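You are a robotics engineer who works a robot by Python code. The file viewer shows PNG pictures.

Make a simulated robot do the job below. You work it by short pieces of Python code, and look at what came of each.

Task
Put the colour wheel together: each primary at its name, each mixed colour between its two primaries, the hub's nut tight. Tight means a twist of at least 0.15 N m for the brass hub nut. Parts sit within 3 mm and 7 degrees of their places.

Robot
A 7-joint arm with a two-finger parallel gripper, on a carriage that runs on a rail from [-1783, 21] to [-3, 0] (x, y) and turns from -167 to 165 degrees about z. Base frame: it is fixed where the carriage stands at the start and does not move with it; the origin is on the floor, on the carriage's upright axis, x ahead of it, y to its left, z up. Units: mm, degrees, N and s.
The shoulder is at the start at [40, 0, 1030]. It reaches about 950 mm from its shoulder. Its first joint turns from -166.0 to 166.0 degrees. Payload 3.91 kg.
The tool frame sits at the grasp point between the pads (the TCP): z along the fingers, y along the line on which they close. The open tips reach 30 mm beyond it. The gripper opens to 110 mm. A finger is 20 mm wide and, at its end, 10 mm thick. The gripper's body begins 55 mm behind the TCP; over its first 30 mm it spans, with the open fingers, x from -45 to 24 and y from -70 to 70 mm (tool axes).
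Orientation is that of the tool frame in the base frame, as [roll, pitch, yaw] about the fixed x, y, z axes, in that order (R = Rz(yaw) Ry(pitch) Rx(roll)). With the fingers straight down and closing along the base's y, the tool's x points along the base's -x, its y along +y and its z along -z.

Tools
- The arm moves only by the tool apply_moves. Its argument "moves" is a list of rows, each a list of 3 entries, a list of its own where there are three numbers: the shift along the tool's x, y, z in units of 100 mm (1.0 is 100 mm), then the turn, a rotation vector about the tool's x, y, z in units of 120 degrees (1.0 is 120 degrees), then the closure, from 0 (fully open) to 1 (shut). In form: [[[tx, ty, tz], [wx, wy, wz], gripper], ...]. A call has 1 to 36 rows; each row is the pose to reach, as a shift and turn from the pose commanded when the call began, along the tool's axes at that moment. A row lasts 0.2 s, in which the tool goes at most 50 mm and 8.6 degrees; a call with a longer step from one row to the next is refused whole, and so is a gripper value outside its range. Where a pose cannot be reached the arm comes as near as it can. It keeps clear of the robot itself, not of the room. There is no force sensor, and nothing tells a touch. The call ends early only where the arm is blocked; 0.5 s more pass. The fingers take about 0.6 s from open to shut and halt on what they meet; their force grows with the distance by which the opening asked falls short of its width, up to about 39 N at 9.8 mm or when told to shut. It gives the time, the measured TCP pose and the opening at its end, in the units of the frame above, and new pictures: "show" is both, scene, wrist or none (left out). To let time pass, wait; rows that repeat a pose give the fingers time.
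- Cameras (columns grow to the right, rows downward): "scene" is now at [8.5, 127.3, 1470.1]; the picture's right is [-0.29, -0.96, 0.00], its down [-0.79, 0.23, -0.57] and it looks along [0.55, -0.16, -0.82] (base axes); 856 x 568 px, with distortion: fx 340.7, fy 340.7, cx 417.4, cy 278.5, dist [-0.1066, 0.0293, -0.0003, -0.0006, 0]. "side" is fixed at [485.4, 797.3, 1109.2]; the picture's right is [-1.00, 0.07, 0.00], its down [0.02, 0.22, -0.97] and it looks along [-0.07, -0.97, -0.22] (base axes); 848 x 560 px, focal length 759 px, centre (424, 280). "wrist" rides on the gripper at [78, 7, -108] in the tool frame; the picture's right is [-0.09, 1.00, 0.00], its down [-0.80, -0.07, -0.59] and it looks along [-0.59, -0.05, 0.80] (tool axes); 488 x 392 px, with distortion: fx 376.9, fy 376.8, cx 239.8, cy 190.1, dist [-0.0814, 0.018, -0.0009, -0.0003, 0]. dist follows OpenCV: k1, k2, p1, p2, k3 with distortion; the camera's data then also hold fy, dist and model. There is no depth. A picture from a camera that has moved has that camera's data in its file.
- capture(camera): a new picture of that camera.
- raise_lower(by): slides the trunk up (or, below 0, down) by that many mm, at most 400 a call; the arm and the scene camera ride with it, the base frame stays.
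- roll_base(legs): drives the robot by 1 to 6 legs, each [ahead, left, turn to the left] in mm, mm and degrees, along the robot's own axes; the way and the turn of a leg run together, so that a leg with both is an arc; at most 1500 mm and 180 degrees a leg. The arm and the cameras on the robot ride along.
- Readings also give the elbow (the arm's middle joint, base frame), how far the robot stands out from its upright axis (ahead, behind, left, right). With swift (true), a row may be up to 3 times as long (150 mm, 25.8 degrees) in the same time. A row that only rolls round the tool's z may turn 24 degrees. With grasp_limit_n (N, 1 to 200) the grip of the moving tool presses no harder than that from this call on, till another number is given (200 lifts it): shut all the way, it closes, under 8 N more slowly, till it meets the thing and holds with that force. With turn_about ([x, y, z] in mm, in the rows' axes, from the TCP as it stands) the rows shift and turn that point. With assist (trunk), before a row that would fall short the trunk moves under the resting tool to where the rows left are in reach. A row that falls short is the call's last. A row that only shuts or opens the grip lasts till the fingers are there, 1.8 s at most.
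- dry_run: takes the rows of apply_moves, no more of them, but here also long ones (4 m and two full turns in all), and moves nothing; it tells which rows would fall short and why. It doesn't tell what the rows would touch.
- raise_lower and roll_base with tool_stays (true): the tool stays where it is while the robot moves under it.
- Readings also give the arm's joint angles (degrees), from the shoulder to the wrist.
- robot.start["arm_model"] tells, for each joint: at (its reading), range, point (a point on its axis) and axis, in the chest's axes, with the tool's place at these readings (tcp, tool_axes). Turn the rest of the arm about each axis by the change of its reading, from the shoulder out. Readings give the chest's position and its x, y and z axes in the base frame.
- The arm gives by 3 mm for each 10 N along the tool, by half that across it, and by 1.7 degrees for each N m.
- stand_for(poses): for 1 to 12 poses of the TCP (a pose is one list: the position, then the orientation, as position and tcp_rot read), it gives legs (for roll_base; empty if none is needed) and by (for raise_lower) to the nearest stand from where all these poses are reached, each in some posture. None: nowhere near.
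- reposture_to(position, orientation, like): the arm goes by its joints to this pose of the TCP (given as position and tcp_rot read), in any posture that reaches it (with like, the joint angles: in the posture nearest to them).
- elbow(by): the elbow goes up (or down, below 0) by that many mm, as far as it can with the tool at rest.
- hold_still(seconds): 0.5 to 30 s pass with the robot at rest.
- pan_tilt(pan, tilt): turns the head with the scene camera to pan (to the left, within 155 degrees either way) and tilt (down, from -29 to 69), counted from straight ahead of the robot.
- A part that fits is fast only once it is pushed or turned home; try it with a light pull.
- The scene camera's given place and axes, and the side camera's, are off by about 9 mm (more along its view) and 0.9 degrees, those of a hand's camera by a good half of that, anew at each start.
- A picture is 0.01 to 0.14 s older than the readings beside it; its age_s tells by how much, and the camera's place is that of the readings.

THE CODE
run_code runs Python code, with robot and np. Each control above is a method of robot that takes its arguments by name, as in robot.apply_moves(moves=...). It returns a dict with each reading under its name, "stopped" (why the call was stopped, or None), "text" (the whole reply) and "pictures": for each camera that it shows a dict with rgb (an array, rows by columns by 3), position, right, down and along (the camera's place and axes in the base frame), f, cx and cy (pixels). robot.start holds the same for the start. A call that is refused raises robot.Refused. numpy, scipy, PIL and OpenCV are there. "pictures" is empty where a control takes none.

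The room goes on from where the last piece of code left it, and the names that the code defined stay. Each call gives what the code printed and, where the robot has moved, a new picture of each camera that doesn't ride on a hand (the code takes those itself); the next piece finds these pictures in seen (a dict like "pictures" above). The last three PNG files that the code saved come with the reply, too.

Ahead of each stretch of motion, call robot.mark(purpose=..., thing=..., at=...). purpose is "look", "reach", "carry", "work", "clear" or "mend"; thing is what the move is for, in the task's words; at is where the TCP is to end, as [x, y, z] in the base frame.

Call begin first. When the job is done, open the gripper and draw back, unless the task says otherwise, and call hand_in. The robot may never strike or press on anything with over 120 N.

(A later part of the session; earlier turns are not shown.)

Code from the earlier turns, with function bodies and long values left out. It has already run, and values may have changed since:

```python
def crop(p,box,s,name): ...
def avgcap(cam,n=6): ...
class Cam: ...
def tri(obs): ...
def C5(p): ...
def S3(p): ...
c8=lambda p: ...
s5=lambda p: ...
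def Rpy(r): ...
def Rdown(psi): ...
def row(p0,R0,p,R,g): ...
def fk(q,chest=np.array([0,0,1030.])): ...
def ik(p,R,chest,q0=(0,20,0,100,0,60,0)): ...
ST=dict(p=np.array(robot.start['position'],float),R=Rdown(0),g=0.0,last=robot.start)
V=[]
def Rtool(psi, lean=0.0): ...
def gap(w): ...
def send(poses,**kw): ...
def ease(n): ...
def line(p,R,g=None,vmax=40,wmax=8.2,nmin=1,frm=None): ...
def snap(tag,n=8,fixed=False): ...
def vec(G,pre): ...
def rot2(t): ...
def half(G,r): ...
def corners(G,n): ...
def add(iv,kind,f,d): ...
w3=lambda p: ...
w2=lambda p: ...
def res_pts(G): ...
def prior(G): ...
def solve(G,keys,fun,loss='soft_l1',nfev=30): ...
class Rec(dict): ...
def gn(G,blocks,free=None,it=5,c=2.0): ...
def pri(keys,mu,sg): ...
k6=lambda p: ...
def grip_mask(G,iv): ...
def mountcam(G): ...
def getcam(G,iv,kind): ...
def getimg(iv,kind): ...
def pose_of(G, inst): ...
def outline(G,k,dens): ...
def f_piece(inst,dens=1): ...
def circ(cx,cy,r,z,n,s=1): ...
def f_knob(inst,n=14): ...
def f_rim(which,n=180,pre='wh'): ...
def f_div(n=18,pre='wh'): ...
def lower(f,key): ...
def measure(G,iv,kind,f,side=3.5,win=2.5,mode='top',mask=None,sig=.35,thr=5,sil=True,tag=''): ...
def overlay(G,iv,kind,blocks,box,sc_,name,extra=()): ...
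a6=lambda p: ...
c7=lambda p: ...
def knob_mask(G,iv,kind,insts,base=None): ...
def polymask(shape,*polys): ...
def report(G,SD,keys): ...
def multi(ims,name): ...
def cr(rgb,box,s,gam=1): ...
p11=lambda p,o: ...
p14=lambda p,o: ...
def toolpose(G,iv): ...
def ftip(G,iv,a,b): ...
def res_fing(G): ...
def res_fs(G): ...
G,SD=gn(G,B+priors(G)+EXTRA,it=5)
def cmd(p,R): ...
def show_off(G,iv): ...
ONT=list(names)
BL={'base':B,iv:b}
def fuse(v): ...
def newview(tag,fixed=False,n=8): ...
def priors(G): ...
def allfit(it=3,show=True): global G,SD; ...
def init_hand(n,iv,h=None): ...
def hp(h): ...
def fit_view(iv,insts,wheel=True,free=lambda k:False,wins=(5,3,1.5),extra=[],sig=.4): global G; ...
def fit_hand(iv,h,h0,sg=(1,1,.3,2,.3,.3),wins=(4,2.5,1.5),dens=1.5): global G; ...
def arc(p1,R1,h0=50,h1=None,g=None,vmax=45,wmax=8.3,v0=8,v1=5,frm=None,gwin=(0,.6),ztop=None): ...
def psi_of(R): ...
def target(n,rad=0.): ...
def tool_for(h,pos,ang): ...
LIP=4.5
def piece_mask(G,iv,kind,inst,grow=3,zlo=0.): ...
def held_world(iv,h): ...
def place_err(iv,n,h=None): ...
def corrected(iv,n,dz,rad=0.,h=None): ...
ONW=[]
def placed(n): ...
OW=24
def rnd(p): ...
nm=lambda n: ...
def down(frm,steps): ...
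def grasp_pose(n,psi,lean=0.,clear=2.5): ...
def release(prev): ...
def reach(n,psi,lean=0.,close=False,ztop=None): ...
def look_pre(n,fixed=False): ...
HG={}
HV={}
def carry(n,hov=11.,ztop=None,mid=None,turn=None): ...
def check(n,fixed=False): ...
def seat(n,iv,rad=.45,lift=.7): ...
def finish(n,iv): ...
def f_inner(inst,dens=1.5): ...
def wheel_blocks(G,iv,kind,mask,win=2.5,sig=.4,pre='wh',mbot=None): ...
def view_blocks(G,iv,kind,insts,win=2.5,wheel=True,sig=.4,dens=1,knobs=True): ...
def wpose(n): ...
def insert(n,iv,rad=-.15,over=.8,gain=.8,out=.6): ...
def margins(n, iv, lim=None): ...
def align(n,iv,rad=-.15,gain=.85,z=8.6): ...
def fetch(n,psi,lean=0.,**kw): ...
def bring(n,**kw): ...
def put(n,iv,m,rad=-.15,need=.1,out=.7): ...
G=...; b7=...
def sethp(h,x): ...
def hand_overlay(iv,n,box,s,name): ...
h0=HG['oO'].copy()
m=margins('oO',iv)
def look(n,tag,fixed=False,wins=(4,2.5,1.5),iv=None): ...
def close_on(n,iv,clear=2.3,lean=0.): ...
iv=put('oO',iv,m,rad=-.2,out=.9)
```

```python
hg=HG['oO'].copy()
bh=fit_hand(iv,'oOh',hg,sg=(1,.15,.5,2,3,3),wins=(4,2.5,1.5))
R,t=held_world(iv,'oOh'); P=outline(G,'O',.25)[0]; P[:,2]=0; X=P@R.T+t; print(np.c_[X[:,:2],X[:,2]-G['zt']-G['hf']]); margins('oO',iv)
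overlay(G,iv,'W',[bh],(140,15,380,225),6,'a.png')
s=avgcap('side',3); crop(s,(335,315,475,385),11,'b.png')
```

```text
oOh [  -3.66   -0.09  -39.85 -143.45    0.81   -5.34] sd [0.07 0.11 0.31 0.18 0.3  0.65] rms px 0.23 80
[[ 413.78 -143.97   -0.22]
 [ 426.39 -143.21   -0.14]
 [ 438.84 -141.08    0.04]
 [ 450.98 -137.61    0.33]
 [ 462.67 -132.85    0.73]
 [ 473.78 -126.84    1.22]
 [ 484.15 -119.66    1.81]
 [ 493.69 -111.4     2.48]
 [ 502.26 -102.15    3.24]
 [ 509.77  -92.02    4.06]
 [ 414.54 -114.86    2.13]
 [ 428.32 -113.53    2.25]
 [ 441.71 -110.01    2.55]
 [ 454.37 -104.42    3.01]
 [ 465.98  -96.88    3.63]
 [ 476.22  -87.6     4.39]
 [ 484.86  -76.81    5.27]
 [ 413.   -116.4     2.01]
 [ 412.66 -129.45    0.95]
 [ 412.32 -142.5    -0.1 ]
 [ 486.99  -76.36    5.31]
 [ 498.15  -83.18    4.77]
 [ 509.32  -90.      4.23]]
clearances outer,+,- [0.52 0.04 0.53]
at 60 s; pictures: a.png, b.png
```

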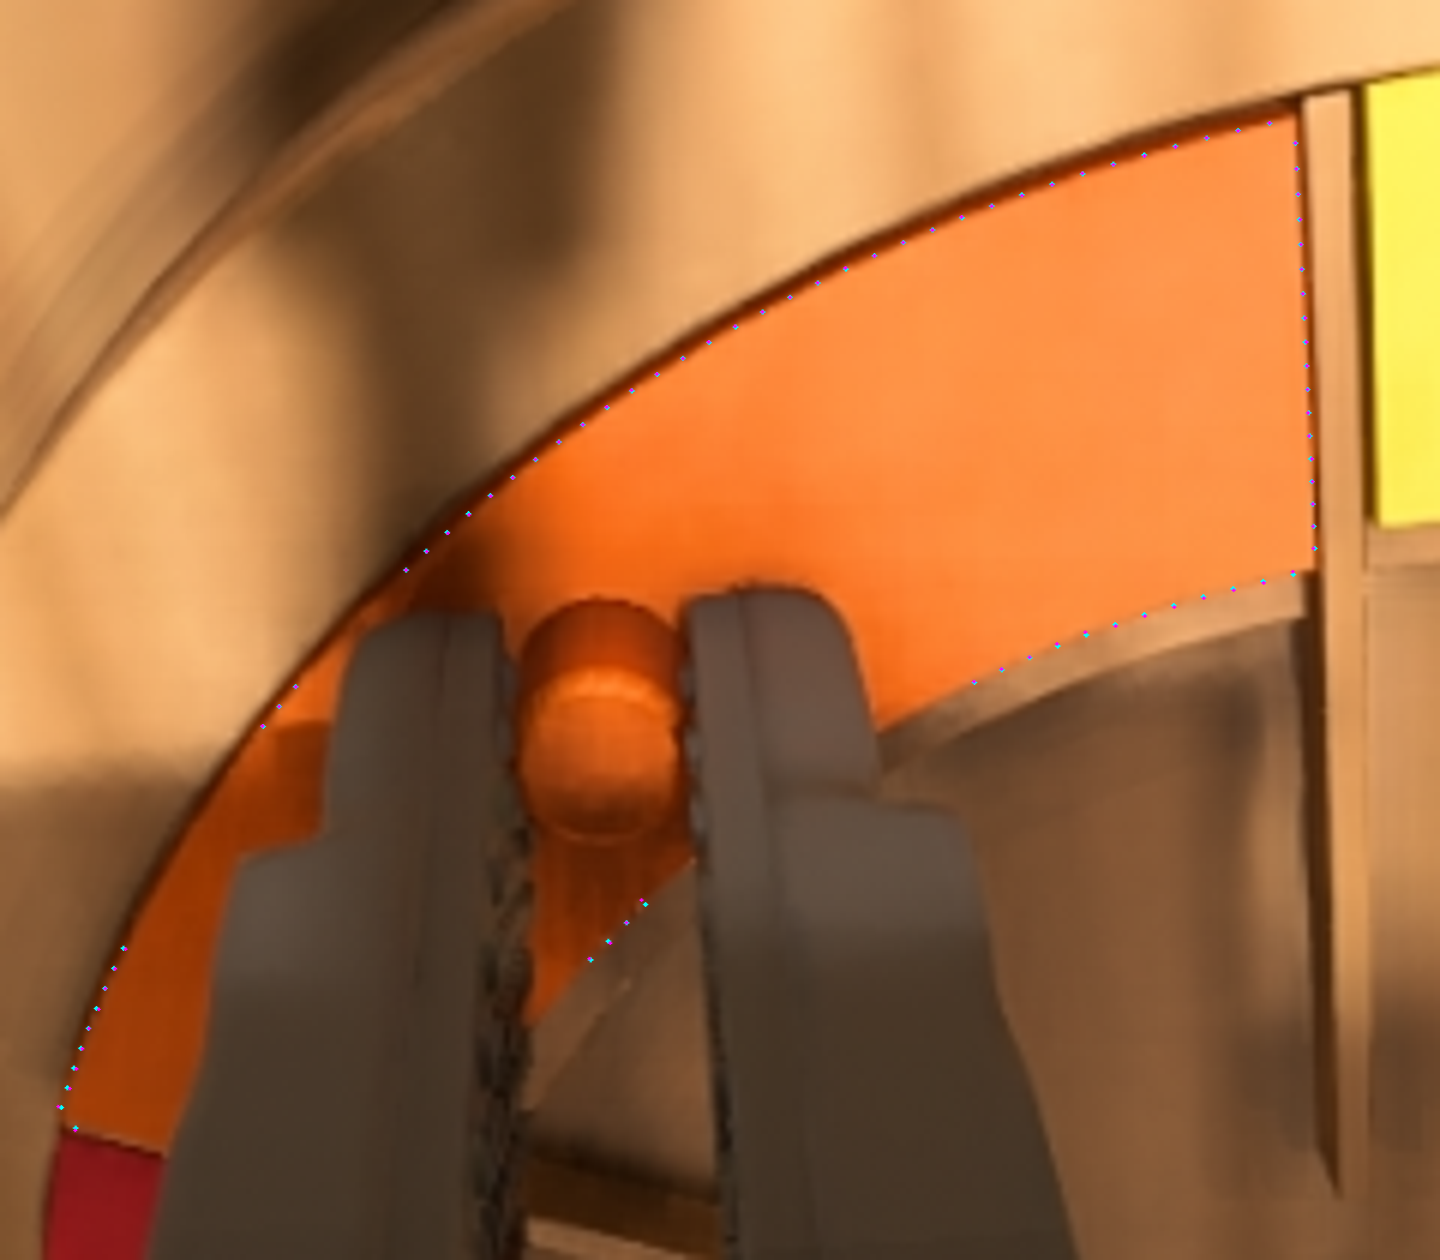

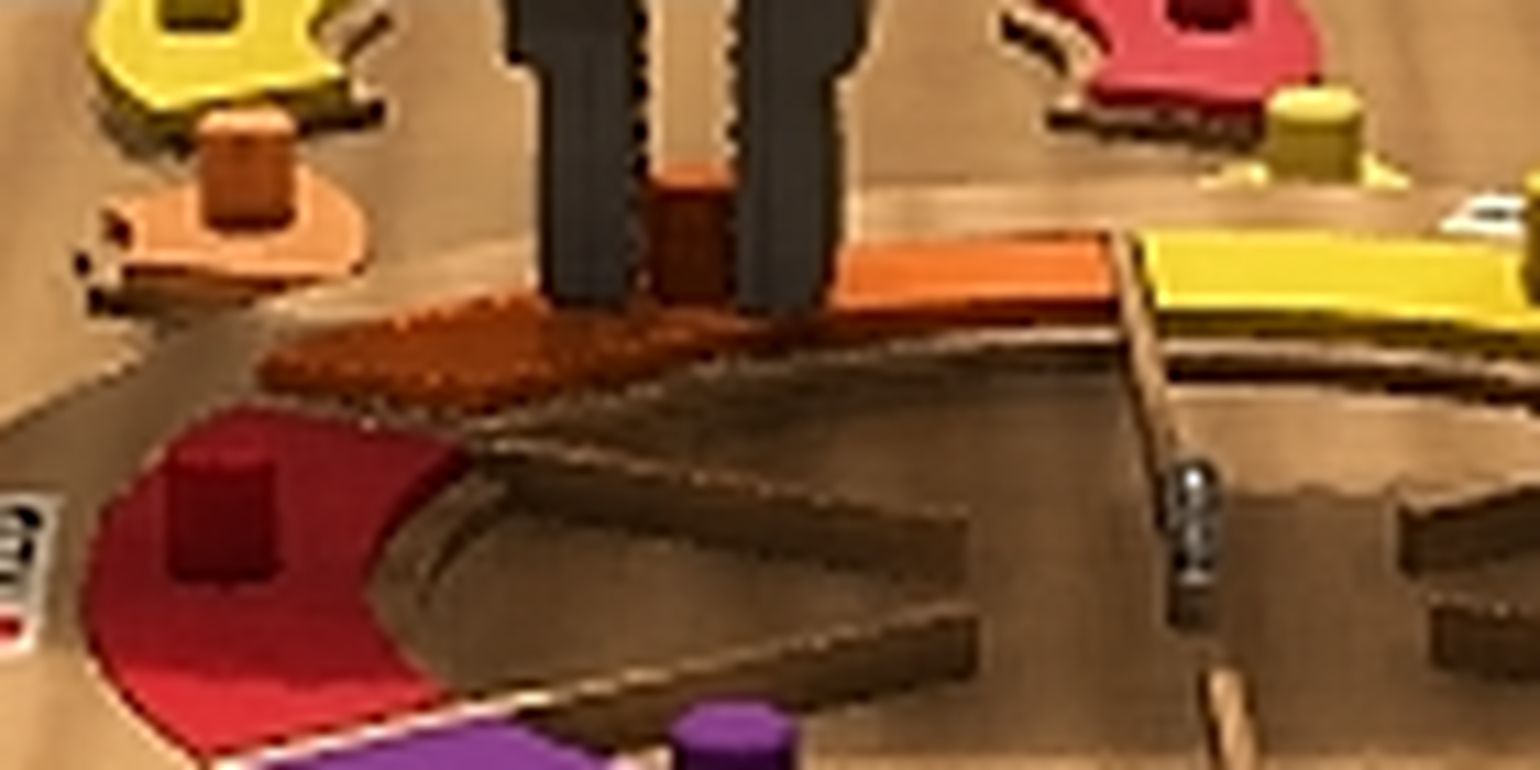

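```python
sethp('oOh',HG['oO']); finish('oO',iv)
iv=newview('oO rel',True)
b,_=fit_view(iv,ONT+ONW,wins=(4,2.5,1.5),free=lambda k:k[:-1]=='oOw',extra=[pri(['oOw'+a for a in 'xyt'],[G['oOw'+a] for a in 'xyt'],.6)]); show_off(G,iv); print(wpose('oO'))
overlay(G,iv,'W',b,(0,0,488,260),3,'a.png'); crop(V[iv]['side'].rgb,(335,315,475,385),11,'b.png')
```

```text
t 60.3 at [ 461.8 -113.4  856.8] err [-2.68  2.65  0.43] [-0.07 -0.15 -0.09] open 23.6 q [65.2, 22.4, 60.7, 113.0, -23.8, 57.2, -75.2] chest [0.5, 0.3, 880.8] 
view 34 tool [ 462.93 -113.81  856.45] | vs reading [ 1.13 -0.41 -0.35] [-0.02  0.01 -0.04] | vs cmd [-1.55  2.24  0.08] [-0.09 -0.14 -0.13]
[-0.72 -0.09 -0.82]
at 60 s; pictures: scene, side, a.png, b.png
```

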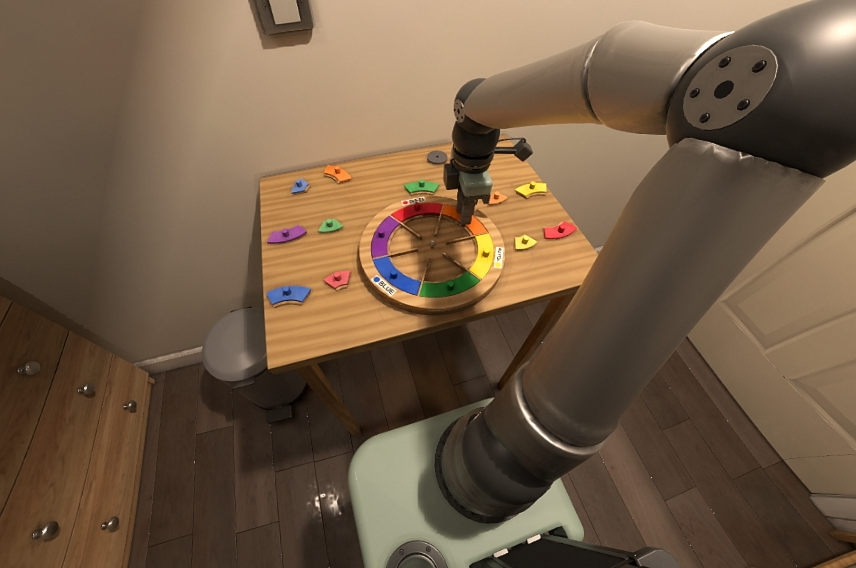

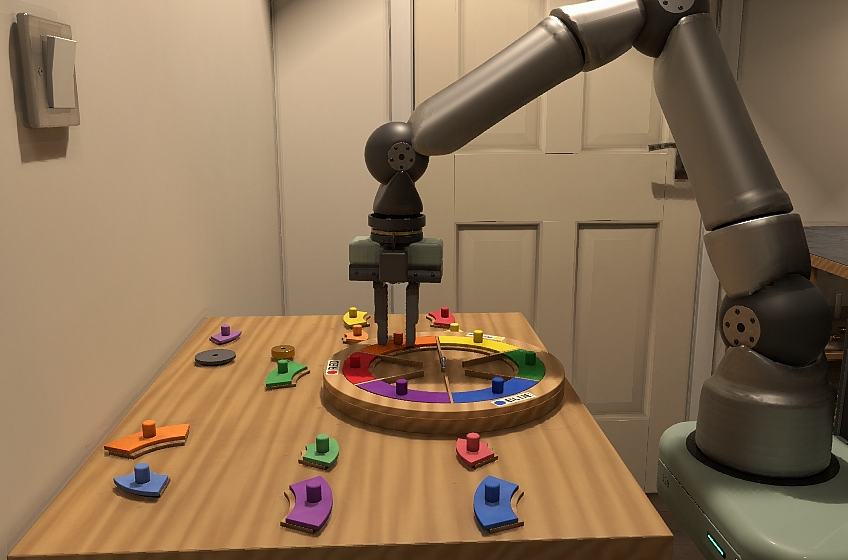

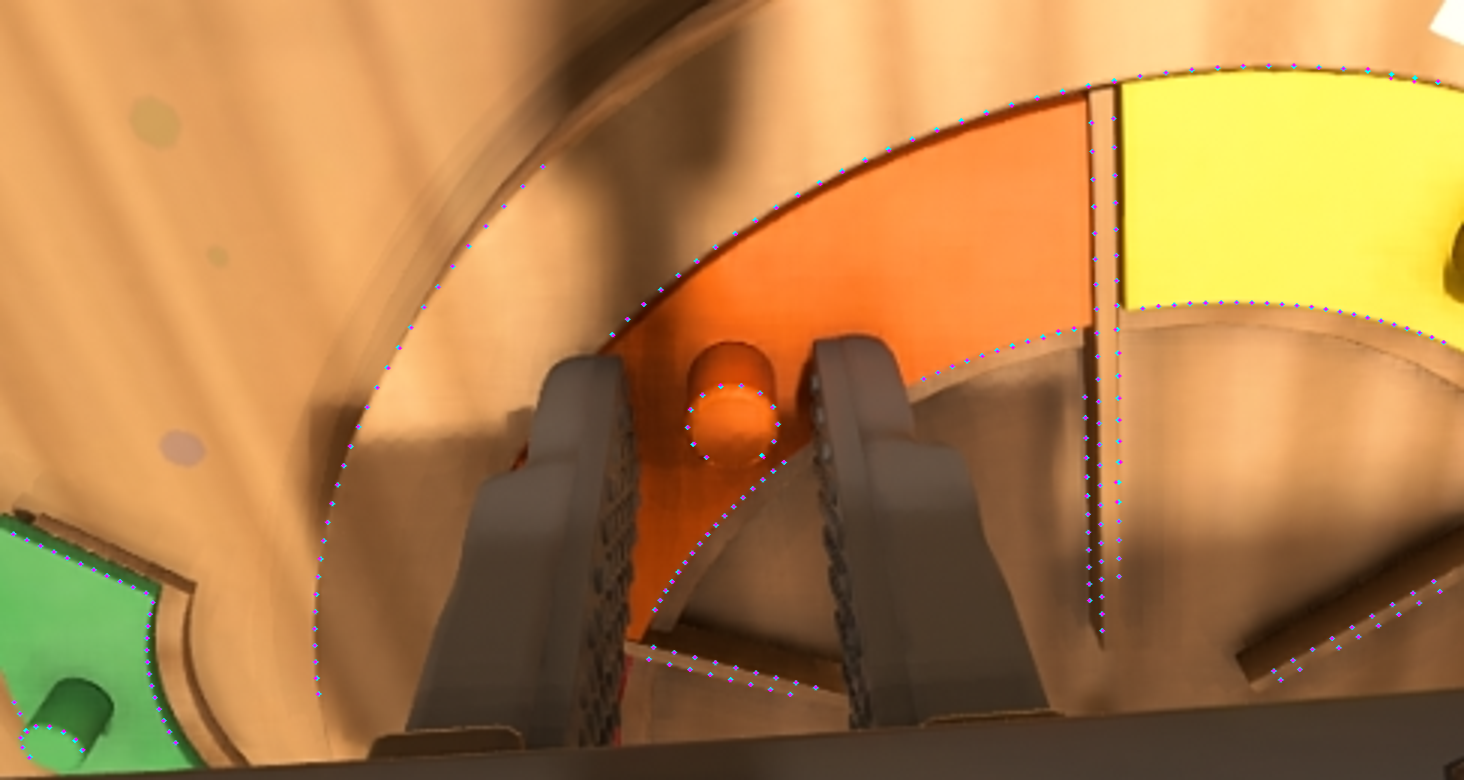

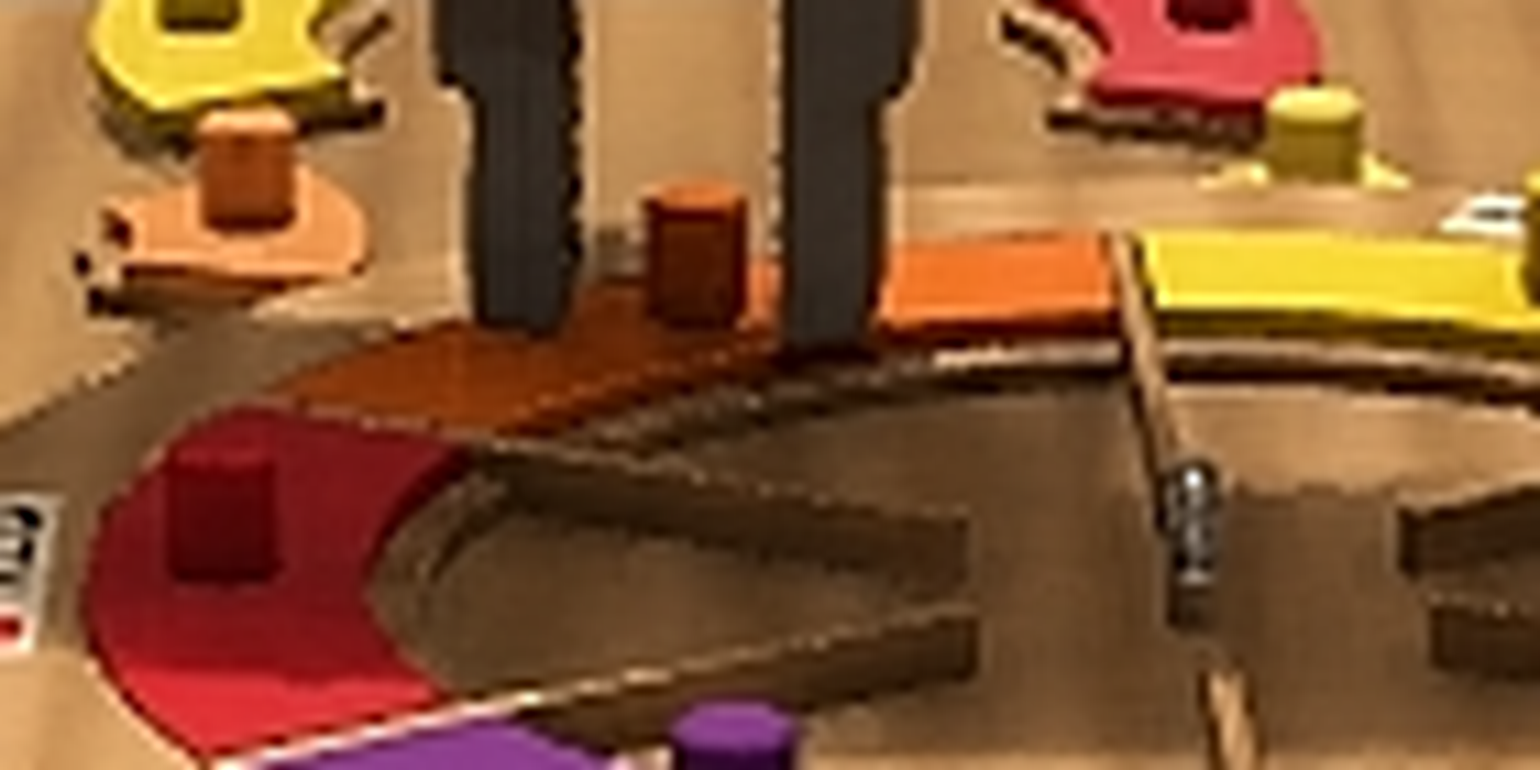

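```python
def reach(n,psi,lean=0.,ztop=None):
    pt,Rt=grasp_pose(n,psi,lean); p,R=cmd(pt,Rt)
    path=arc(p+(0,0,12),R,ztop=ztop or max(ST['p'][2]+38,892),g=gap(OW),v1=8); path+=down(path[-1],[7,5])
    t=robot.dry_run(moves=[row(ST['p'],ST['R'],*x) for x in path[-36:]])['text']
    if 'every row' not in t: print(t); raise RuntimeError('reach')
    robot.mark(purpose='reach',thing=nm(n),at=rnd(pt)); send(path)
OFF=dict(p=np.array([-1.5,1.6,1.0]),r=np.array([0,.1,.05]))
OFFW=dict(p=np.array([-1.5,1.5,1.0]),r=np.array([-.05,.1,.05]))
fetch('gM',28)
iv,m=bring('gM',ztop=902)
```

```text
t 63.1 at [599.8 -69.7 839.6] err [-2.07  1.92  1.06] [-0.22 -0.13 -0.15] open 23.6 q [34.6, 37.2, 41.0, 87.7, -26.1, 64.8, -16.0] chest [0.6, -0.2, 881.1] 
view 35 tool [599.12 -70.13 839.84] | vs reading [-0.68 -0.43  0.24] [ 0.06  0.12 -0.07] | vs cmd [-2.75  1.49  1.3 ] [-0.16 -0.01 -0.22]
in tool [  1.46  -0.35 -40.44 -42.87   0.19   0.02]
t 64.4 at [598.9 -70.8 839.7] err [-2.97  0.82  1.16] [-0.22 -0.13 -0.15] open 10.5 q [34.7, 37.1, 41.0, 87.7, -26.0, 64.7, -16.1] chest [0.6, -0.2, 881.1] 
view 36 tool [599.   -70.19 839.78] | vs reading [0.1  0.61 0.08] [0.1  0.08 0.03] | vs cmd [-2.87  1.43  1.24] [-0.12 -0.05 -0.12]
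expected [  2.12   0.06 -40.38 -42.59   0.18   0.07]
gMh [  2.11   0.05 -40.36 -42.58   0.23   0.07] sd [0.05 0.04 0.11 0.11 0.16 0.18] rms px 0.16 56
carry to [342.2  -27.82 868.53] psi -138.14829210474076
t 69.9 at [343.2 -26.6 869.2] err [-0.5   2.72  1.67] [ 0.26  0.15 -0.  ] open 10.5 q [36.3, -7.4, 28.9, 133.7, 4.9, 53.2, 127.8] chest [0.6, -0.2, 880.6] 
view 37 tool [342.73 -27.32 868.72] | vs reading [-0.47 -0.72 -0.48] [ 0.13 -0.07 -0.03] | vs cmd [-0.98  2.    1.19] [ 0.4   0.08 -0.03]
in-hand edge residual px: median 0.18  80% 0.38  n 56
gM held-target [ 0.53  0.82 11.18] rad/tan [-0.52 -0.82] ang -0.08 tilt [-0.02 -0.45]
placed rad/tan/ang: {'bO': [-0.2, -1.1, 0.2], 'yO': [0.0, 0.1, 0.2]}
clearances outer,+,- [ 0.7   1.32 -0.09]
at 70 s; pictures: scene, side, b.png, a.png
```

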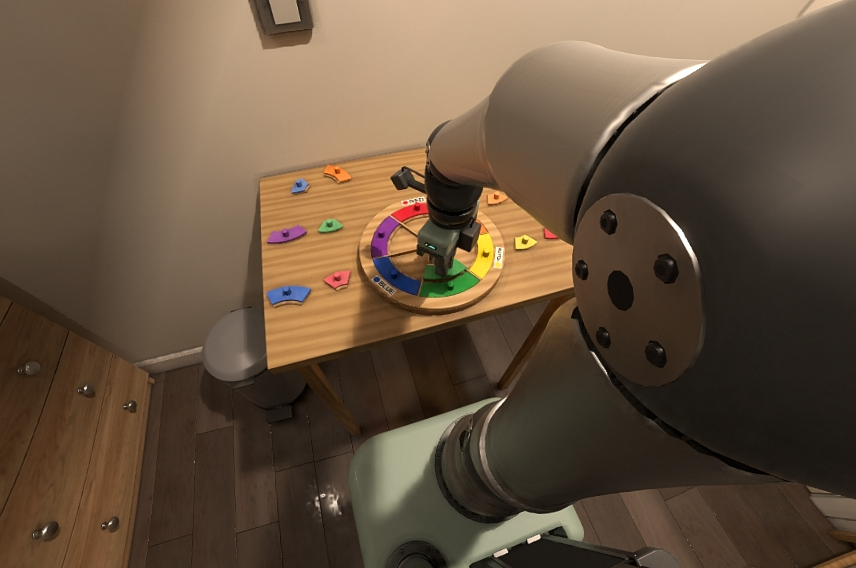

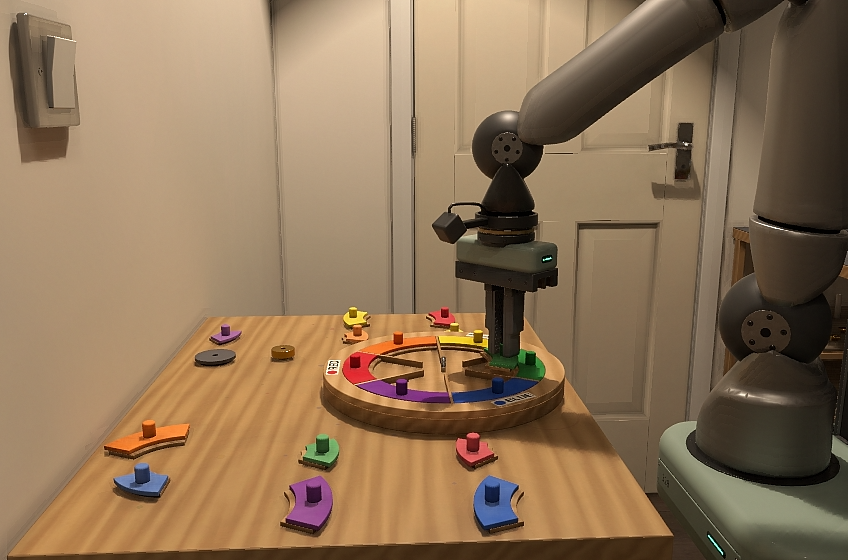

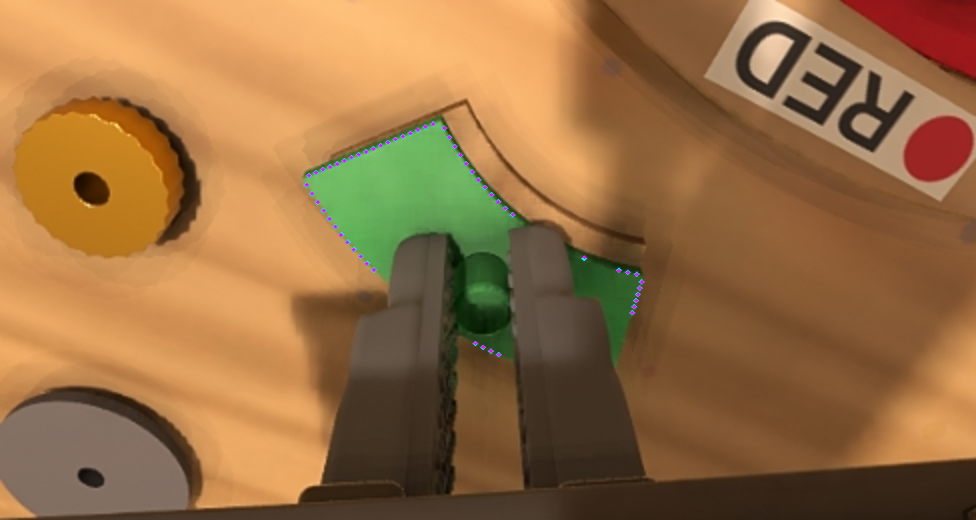

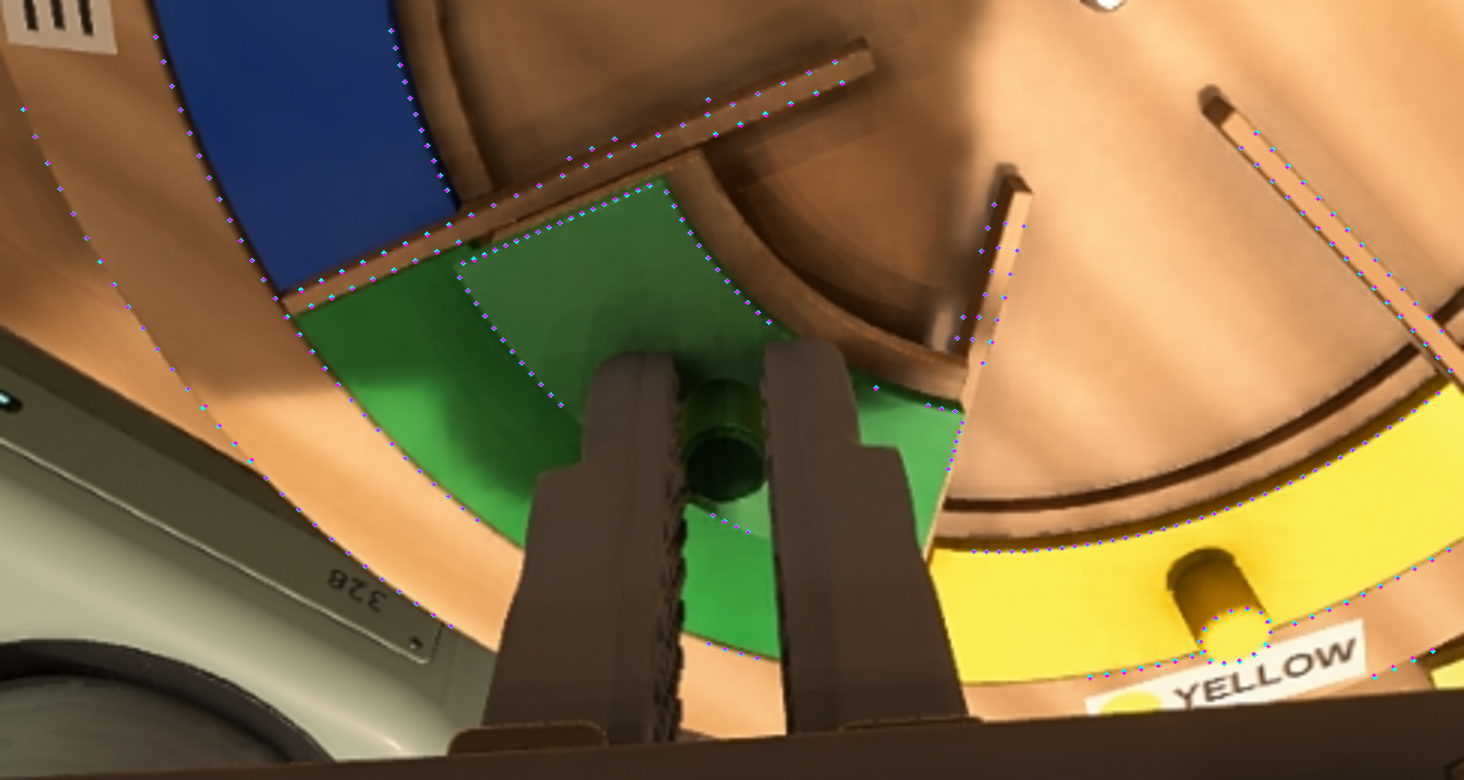

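```python
def outer_of(n): return n[0]+dict(M='O',I='M')[n[1]]
def enter(n,iv,m,need=.2,gain=.8):
    rin=min(wpose(outer_of(n))[0]-.15,-.1); rin=max(rin,-1.35); rtop=max(rin,-.25)
    for k in range(3):
        if m[1:].min()>need: break
        iv,m=align(n,iv,rtop,gain=gain,z=8.9)
    p0=ST['p'].copy(); pa,R=corrected(iv,n,8.3,rtop); pb,_=corrected(iv,n,5.,rin); pc,_=corrected(iv,n,2.2,rin)
    off=(1-gain)*(pa-p0)[:2]
    for q in (pa,pb,pc): q[:2]-=off
    pa[2]=min(pa[2],p0[2])
    send([(pa,R,1.),(pb,R,1.),(pc,R,1.)])
    iv=look(n,n+' in'); m=margins(n,iv); return iv,m
def height(n,iv): return held_world(iv,n+'h')[1][2]-G['zt']-G['hf']
def home(n,iv,rad=.6,extra=.5):
    p0=ST['p'].copy(); p,R=corrected(iv,n,-.6,rad); a=np.radians(target(n)[1]); u=np.array([np.cos(a),np.sin(a)])
    d=(p-p0)[:2]; dr=d@u; d=(d-dr*u)*.6+u*(dr+extra*(dr>.3)); p[:2]=p0[:2]+d
    send([(np.r_[p[:2],min(p0[2],p[2]+2.0)],R,1.),(p,R,1.)])
    iv=check(n); R,t=held_world(iv,n+'h'); pos,ang=target(n); r=(t-pos)[:2]@u
    q=n
    while q[1]!='O':   # pieces farther out get pushed along
        r-=dict(M=.54,I=.68)[q[1]]; q=outer_of(q); cur=wpose(q)[0]
        if r>cur: G[q+'wx']+=u[0]*(r-cur); G[q+'wy']+=u[1]*(r-cur)
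        r=max(r,cur)
    return iv
iv,m=enter('gM',iv,m)
```

```text
t 70.6 at [342.3 -29.3 868.1] err [-1.18  0.68  2.85] [ 0.26  0.15 -0.08] open 10.5 q [36.4, -7.3, 28.8, 133.9, 4.8, 52.9, 127.6] chest [0.6, -0.2, 880.6] 
view 38 tool [342.15 -28.77 866.8 ] | vs reading [-0.15  0.53 -1.3 ] [ 0.19 -0.06 -0.03] | vs cmd [-1.33  1.21  1.55] [ 0.45  0.09 -0.11]
in-hand edge residual px: median 0.18  80% 0.36  n 56
gM held-target [-0.05 -0.59  9.26] rad/tan [0.04 0.59] ang -0.08 tilt [-0.01 -0.5 ]
placed rad/tan/ang: {'bO': [-0.3, -1.0, 0.1], 'yO': [0.0, 0.1, 0.2]}
clearances outer,+,- [-0.31  0.38  1.42]
t 71.6 at [342.7 -28.5 861.5] err [-1.18  1.01  3.31] [0.26 0.15 0.04] open 10.5 q [36.3, -6.4, 28.9, 134.3, 4.4, 51.8, 127.8] chest [0.4, -0.3, 880.7] 
view 39 tool [343.03 -28.91 861.08] | vs reading [ 0.33 -0.41 -0.42] [ 0.19 -0.02  0.04] | vs cmd [-0.85  0.6   2.89] [0.45 0.13 0.08]
in-hand edge residual px: median 1.10  80% 1.68  n 54
gM held-target [ 0.81 -0.74  3.54] rad/tan [-0.82  0.73] ang 0.19 tilt [ 0.03 -0.5 ]
placed rad/tan/ang: {'bO': [-0.4, -0.9, -0.0], 'yO': [0.0, 0.2, 0.2]}
clearances outer,+,- [ 0.54 -0.24  1.13]
at 72 s; pictures: scene, side, a.png
```

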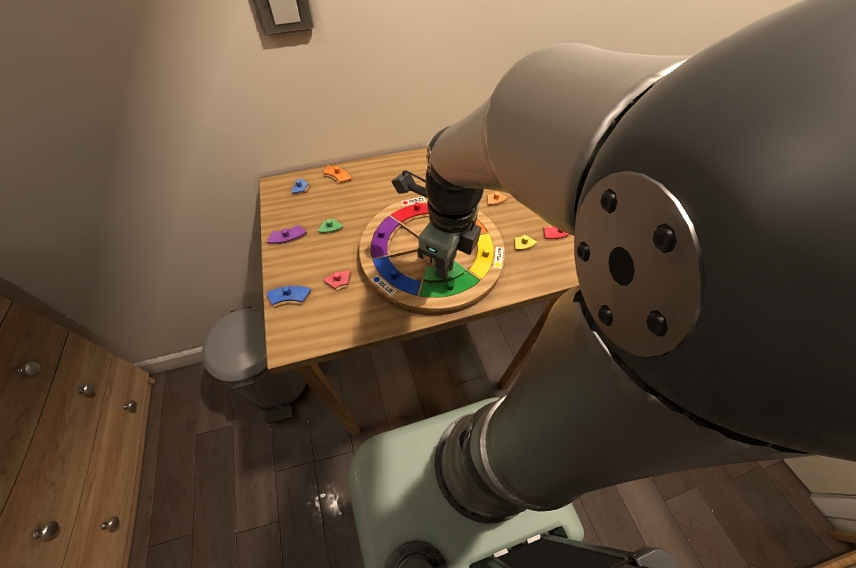

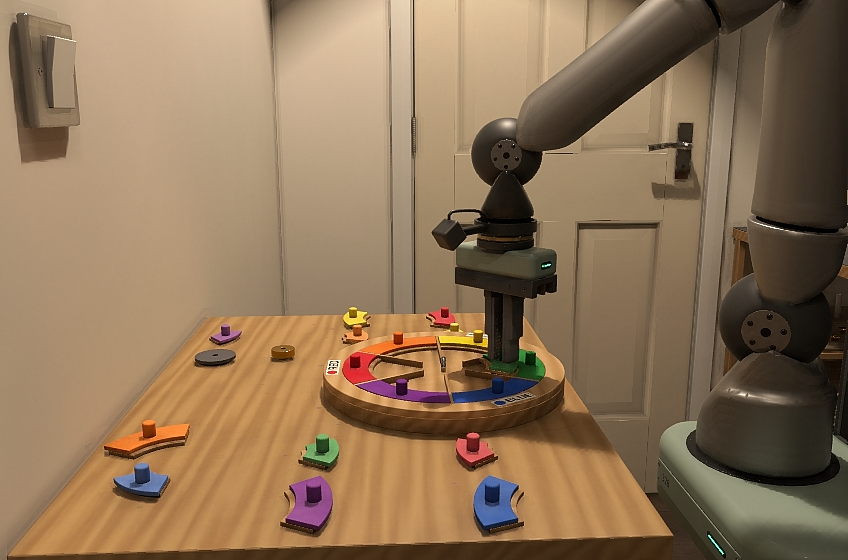

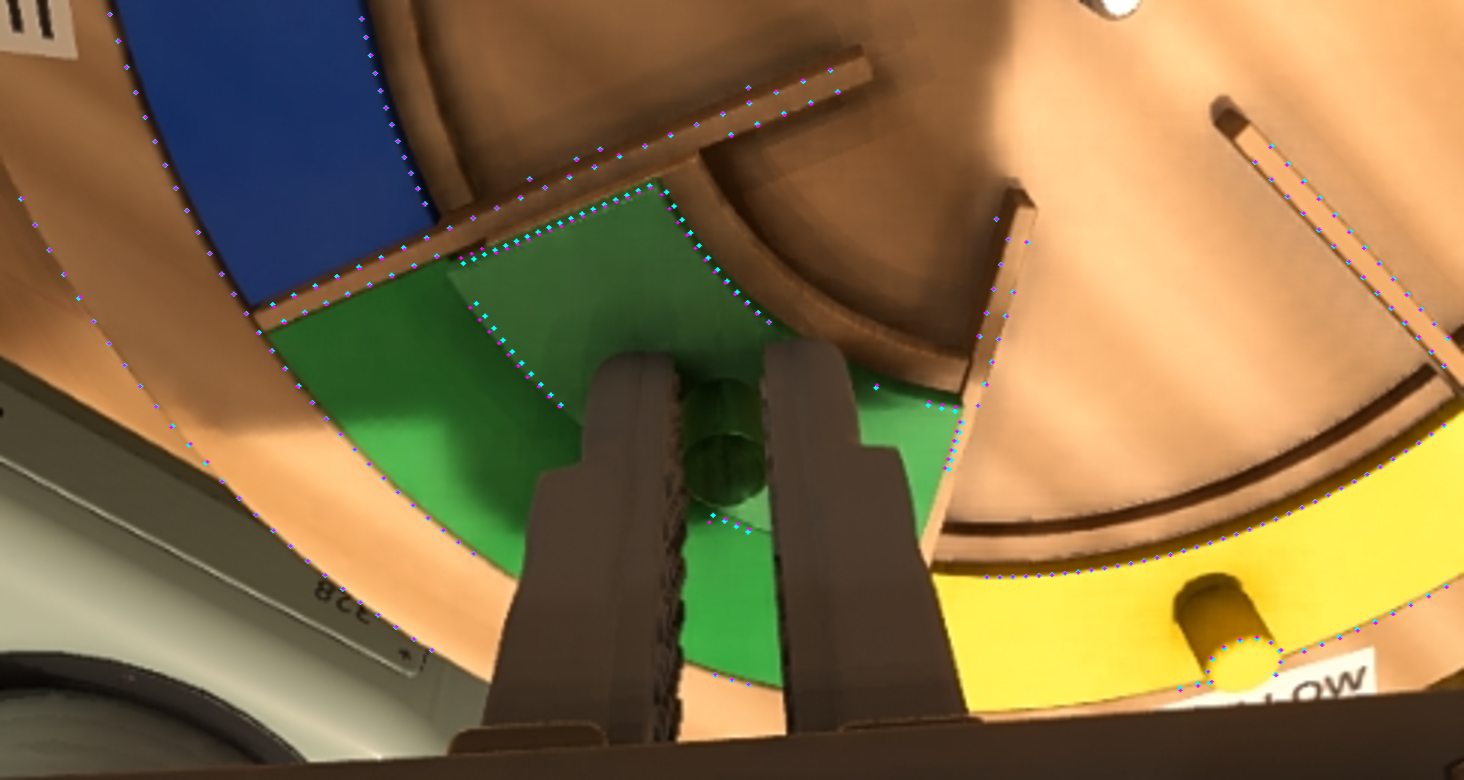

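```python
def diagnose(n,iv,box=(130,40,350,200),sbox=(460,335,570,400)):
    bh=fit_hand(iv,n+'h',HG[n],sg=(1,.3,.6,3,4,5),wins=(4,2.5,1.5))
    R,t=held_world(iv,n+'h'); k=n[1]; pos,ang=target(n); C=np.array([G['whx'],G['why']])
    for r in (G[k+'r1']-LIP,G[k+'r2']):
        for s in (-1,0,1):
            a=s*half(G,r); X=R@np.array([r*np.cos(a)-G[k+'rk'],r*np.sin(a),0])+t; L=(X[:2]-C)@rot2(ang)
            print('r %.0f side %d: radius %.2f  side gap %.2f  z %.2f'%(r,s,np.linalg.norm(L),L@np.array([.5,-s*np.cos(np.pi/6)])-G['wd'],X[2]-G['zt']-G['hf']))
    overlay(G,iv,'W',[bh],box,7,'a.png'); crop(avgcap('side',3),sbox,13,'b.png')
diagnose('gM',iv)
```

```text
gMh [  1.93  -0.02 -39.99 -42.12  -0.2    4.79] sd [0.09 0.05 0.2  0.15 0.23 0.44] rms px 0.21 57
r 52 side -1: radius 51.27  side gap -0.05  z 7.03
r 52 side 0: radius 50.63  side gap 23.98  z 5.02
r 52 side 1: radius 50.32  side gap 0.38  z 3.67
r 86 side -1: radius 85.10  side gap 0.30  z 6.57
r 86 side 0: radius 84.40  side gap 40.86  z 3.14
r 86 side 1: radius 84.03  side gap 0.07  z 0.87
at 72 s; pictures: a.png, b.png
```

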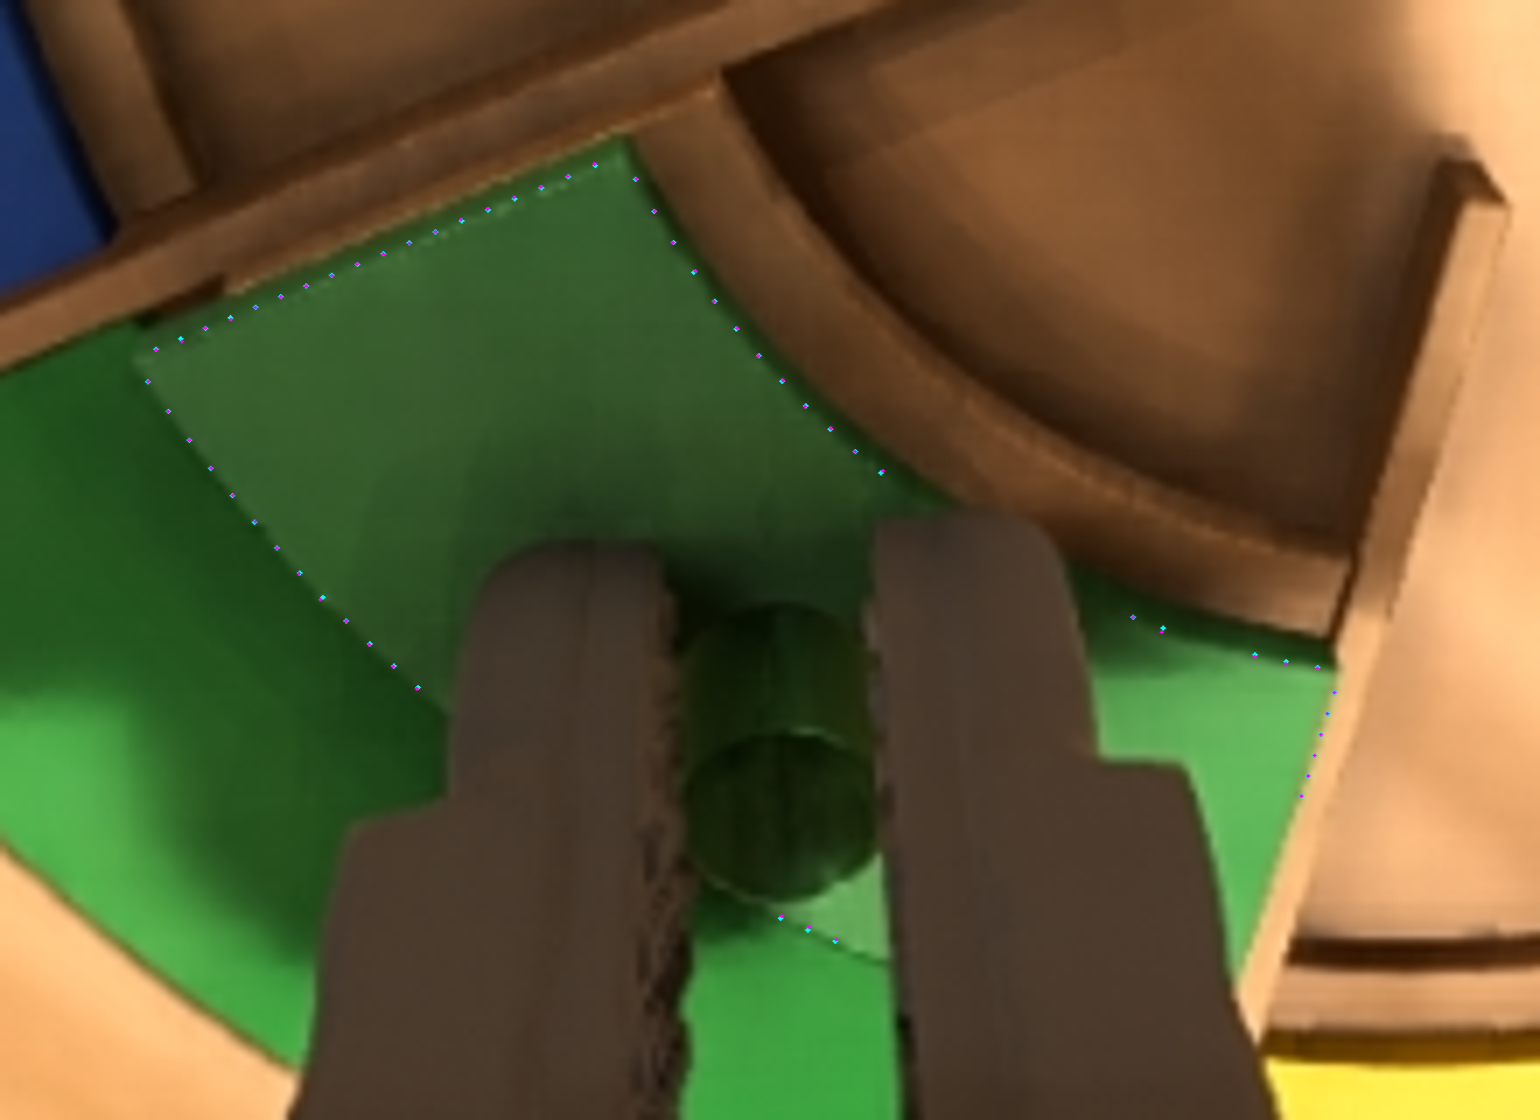

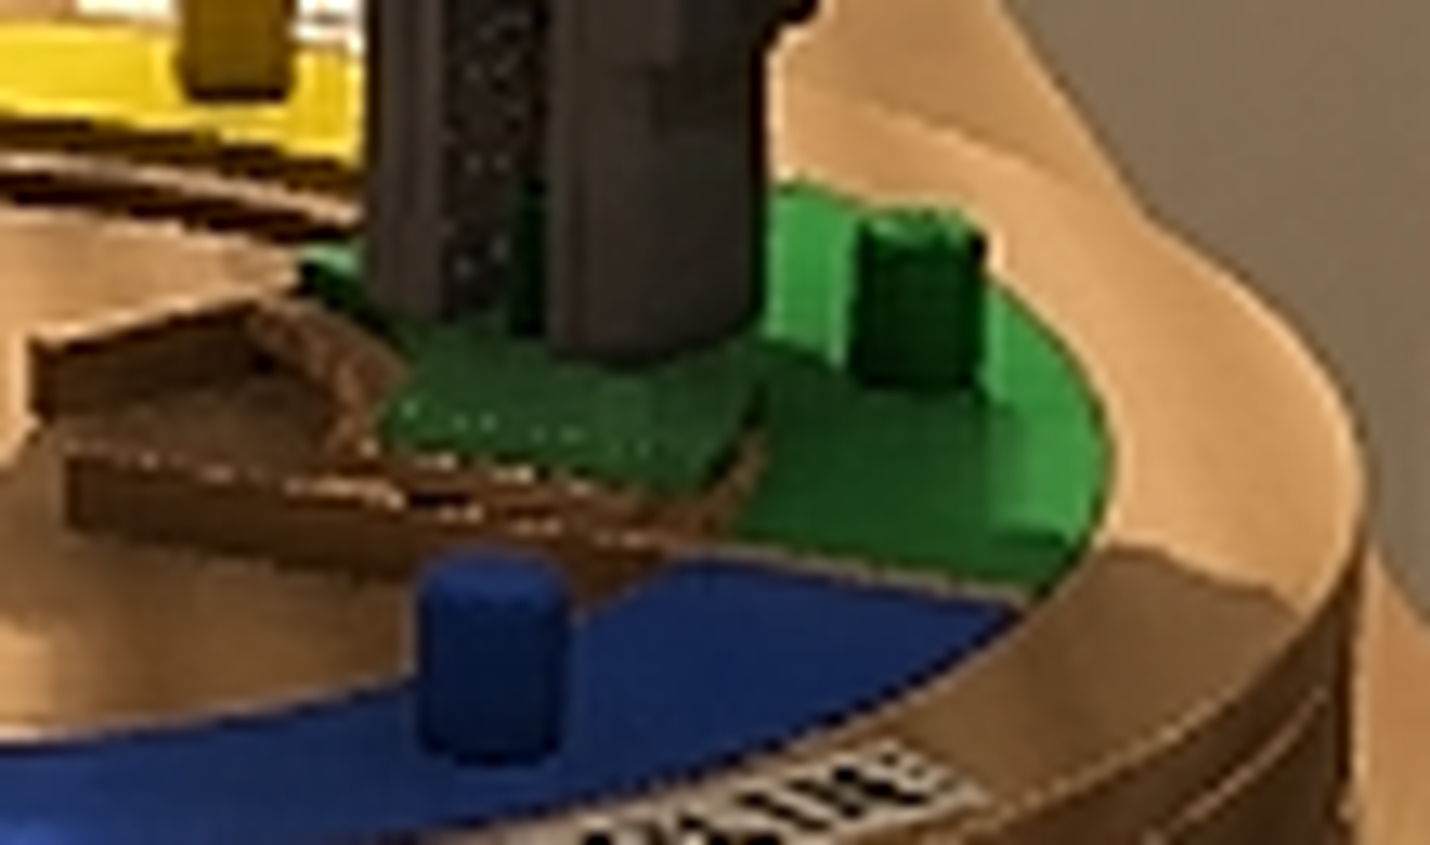

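```python
robot.mark(purpose='mend',thing=nm('gM'),at=[341.5,-28.9,860.5])
a=np.radians(target('gM')[1]); u=np.array([np.cos(a),np.sin(a),0])
send([(ST['p']+u*1.7+(0,0,.5),ST['R'],1.)])
iv=look('gM','gM out'); diagnose('gM',iv)
```

```text
t 72.8 at [341.6 -27.7 860.3] err [-0.58  1.79  1.61] [0.05 0.09 0.14] open 10.5 q [36.2, -6.7, 28.9, 134.8, 4.6, 51.4, 127.6] chest [0.6, -0.2, 880.6] 
view 40 tool [341.29 -28.26 859.76] | vs reading [-0.31 -0.56 -0.54] [ 0.25 -0.09  0.03] | vs cmd [-0.89  1.23  1.07] [ 0.29 -0.    0.17]
in-hand edge residual px: median 0.18  80% 0.33  n 57
gM held-target [-0.05  0.73  2.64] rad/tan [ 0.06 -0.73] ang 0.60 tilt [-3.31 -3.82]
placed rad/tan/ang: {'bO': [-0.5, -0.9, -0.1], 'yO': [0.1, 0.3, 0.2]}
gMh [  1.54   0.27 -38.86 -41.16   1.27   4.83] sd [0.09 0.05 0.19 0.15 0.23 0.47] rms px 0.23 56
r 52 side -1: radius 52.91  side gap -0.04  z 6.81
r 52 side 0: radius 51.62  side gap 24.47  z 5.22
r 52 side 1: radius 50.45  side gap 1.33  z 4.54
r 86 side -1: radius 86.72  side gap 0.89  z 5.37
r 86 side 0: radius 85.32  side gap 41.32  z 2.64
r 86 side 1: radius 84.09  side gap 0.35  z 1.51
at 73 s; pictures: scene, side, a.png, b.png
```

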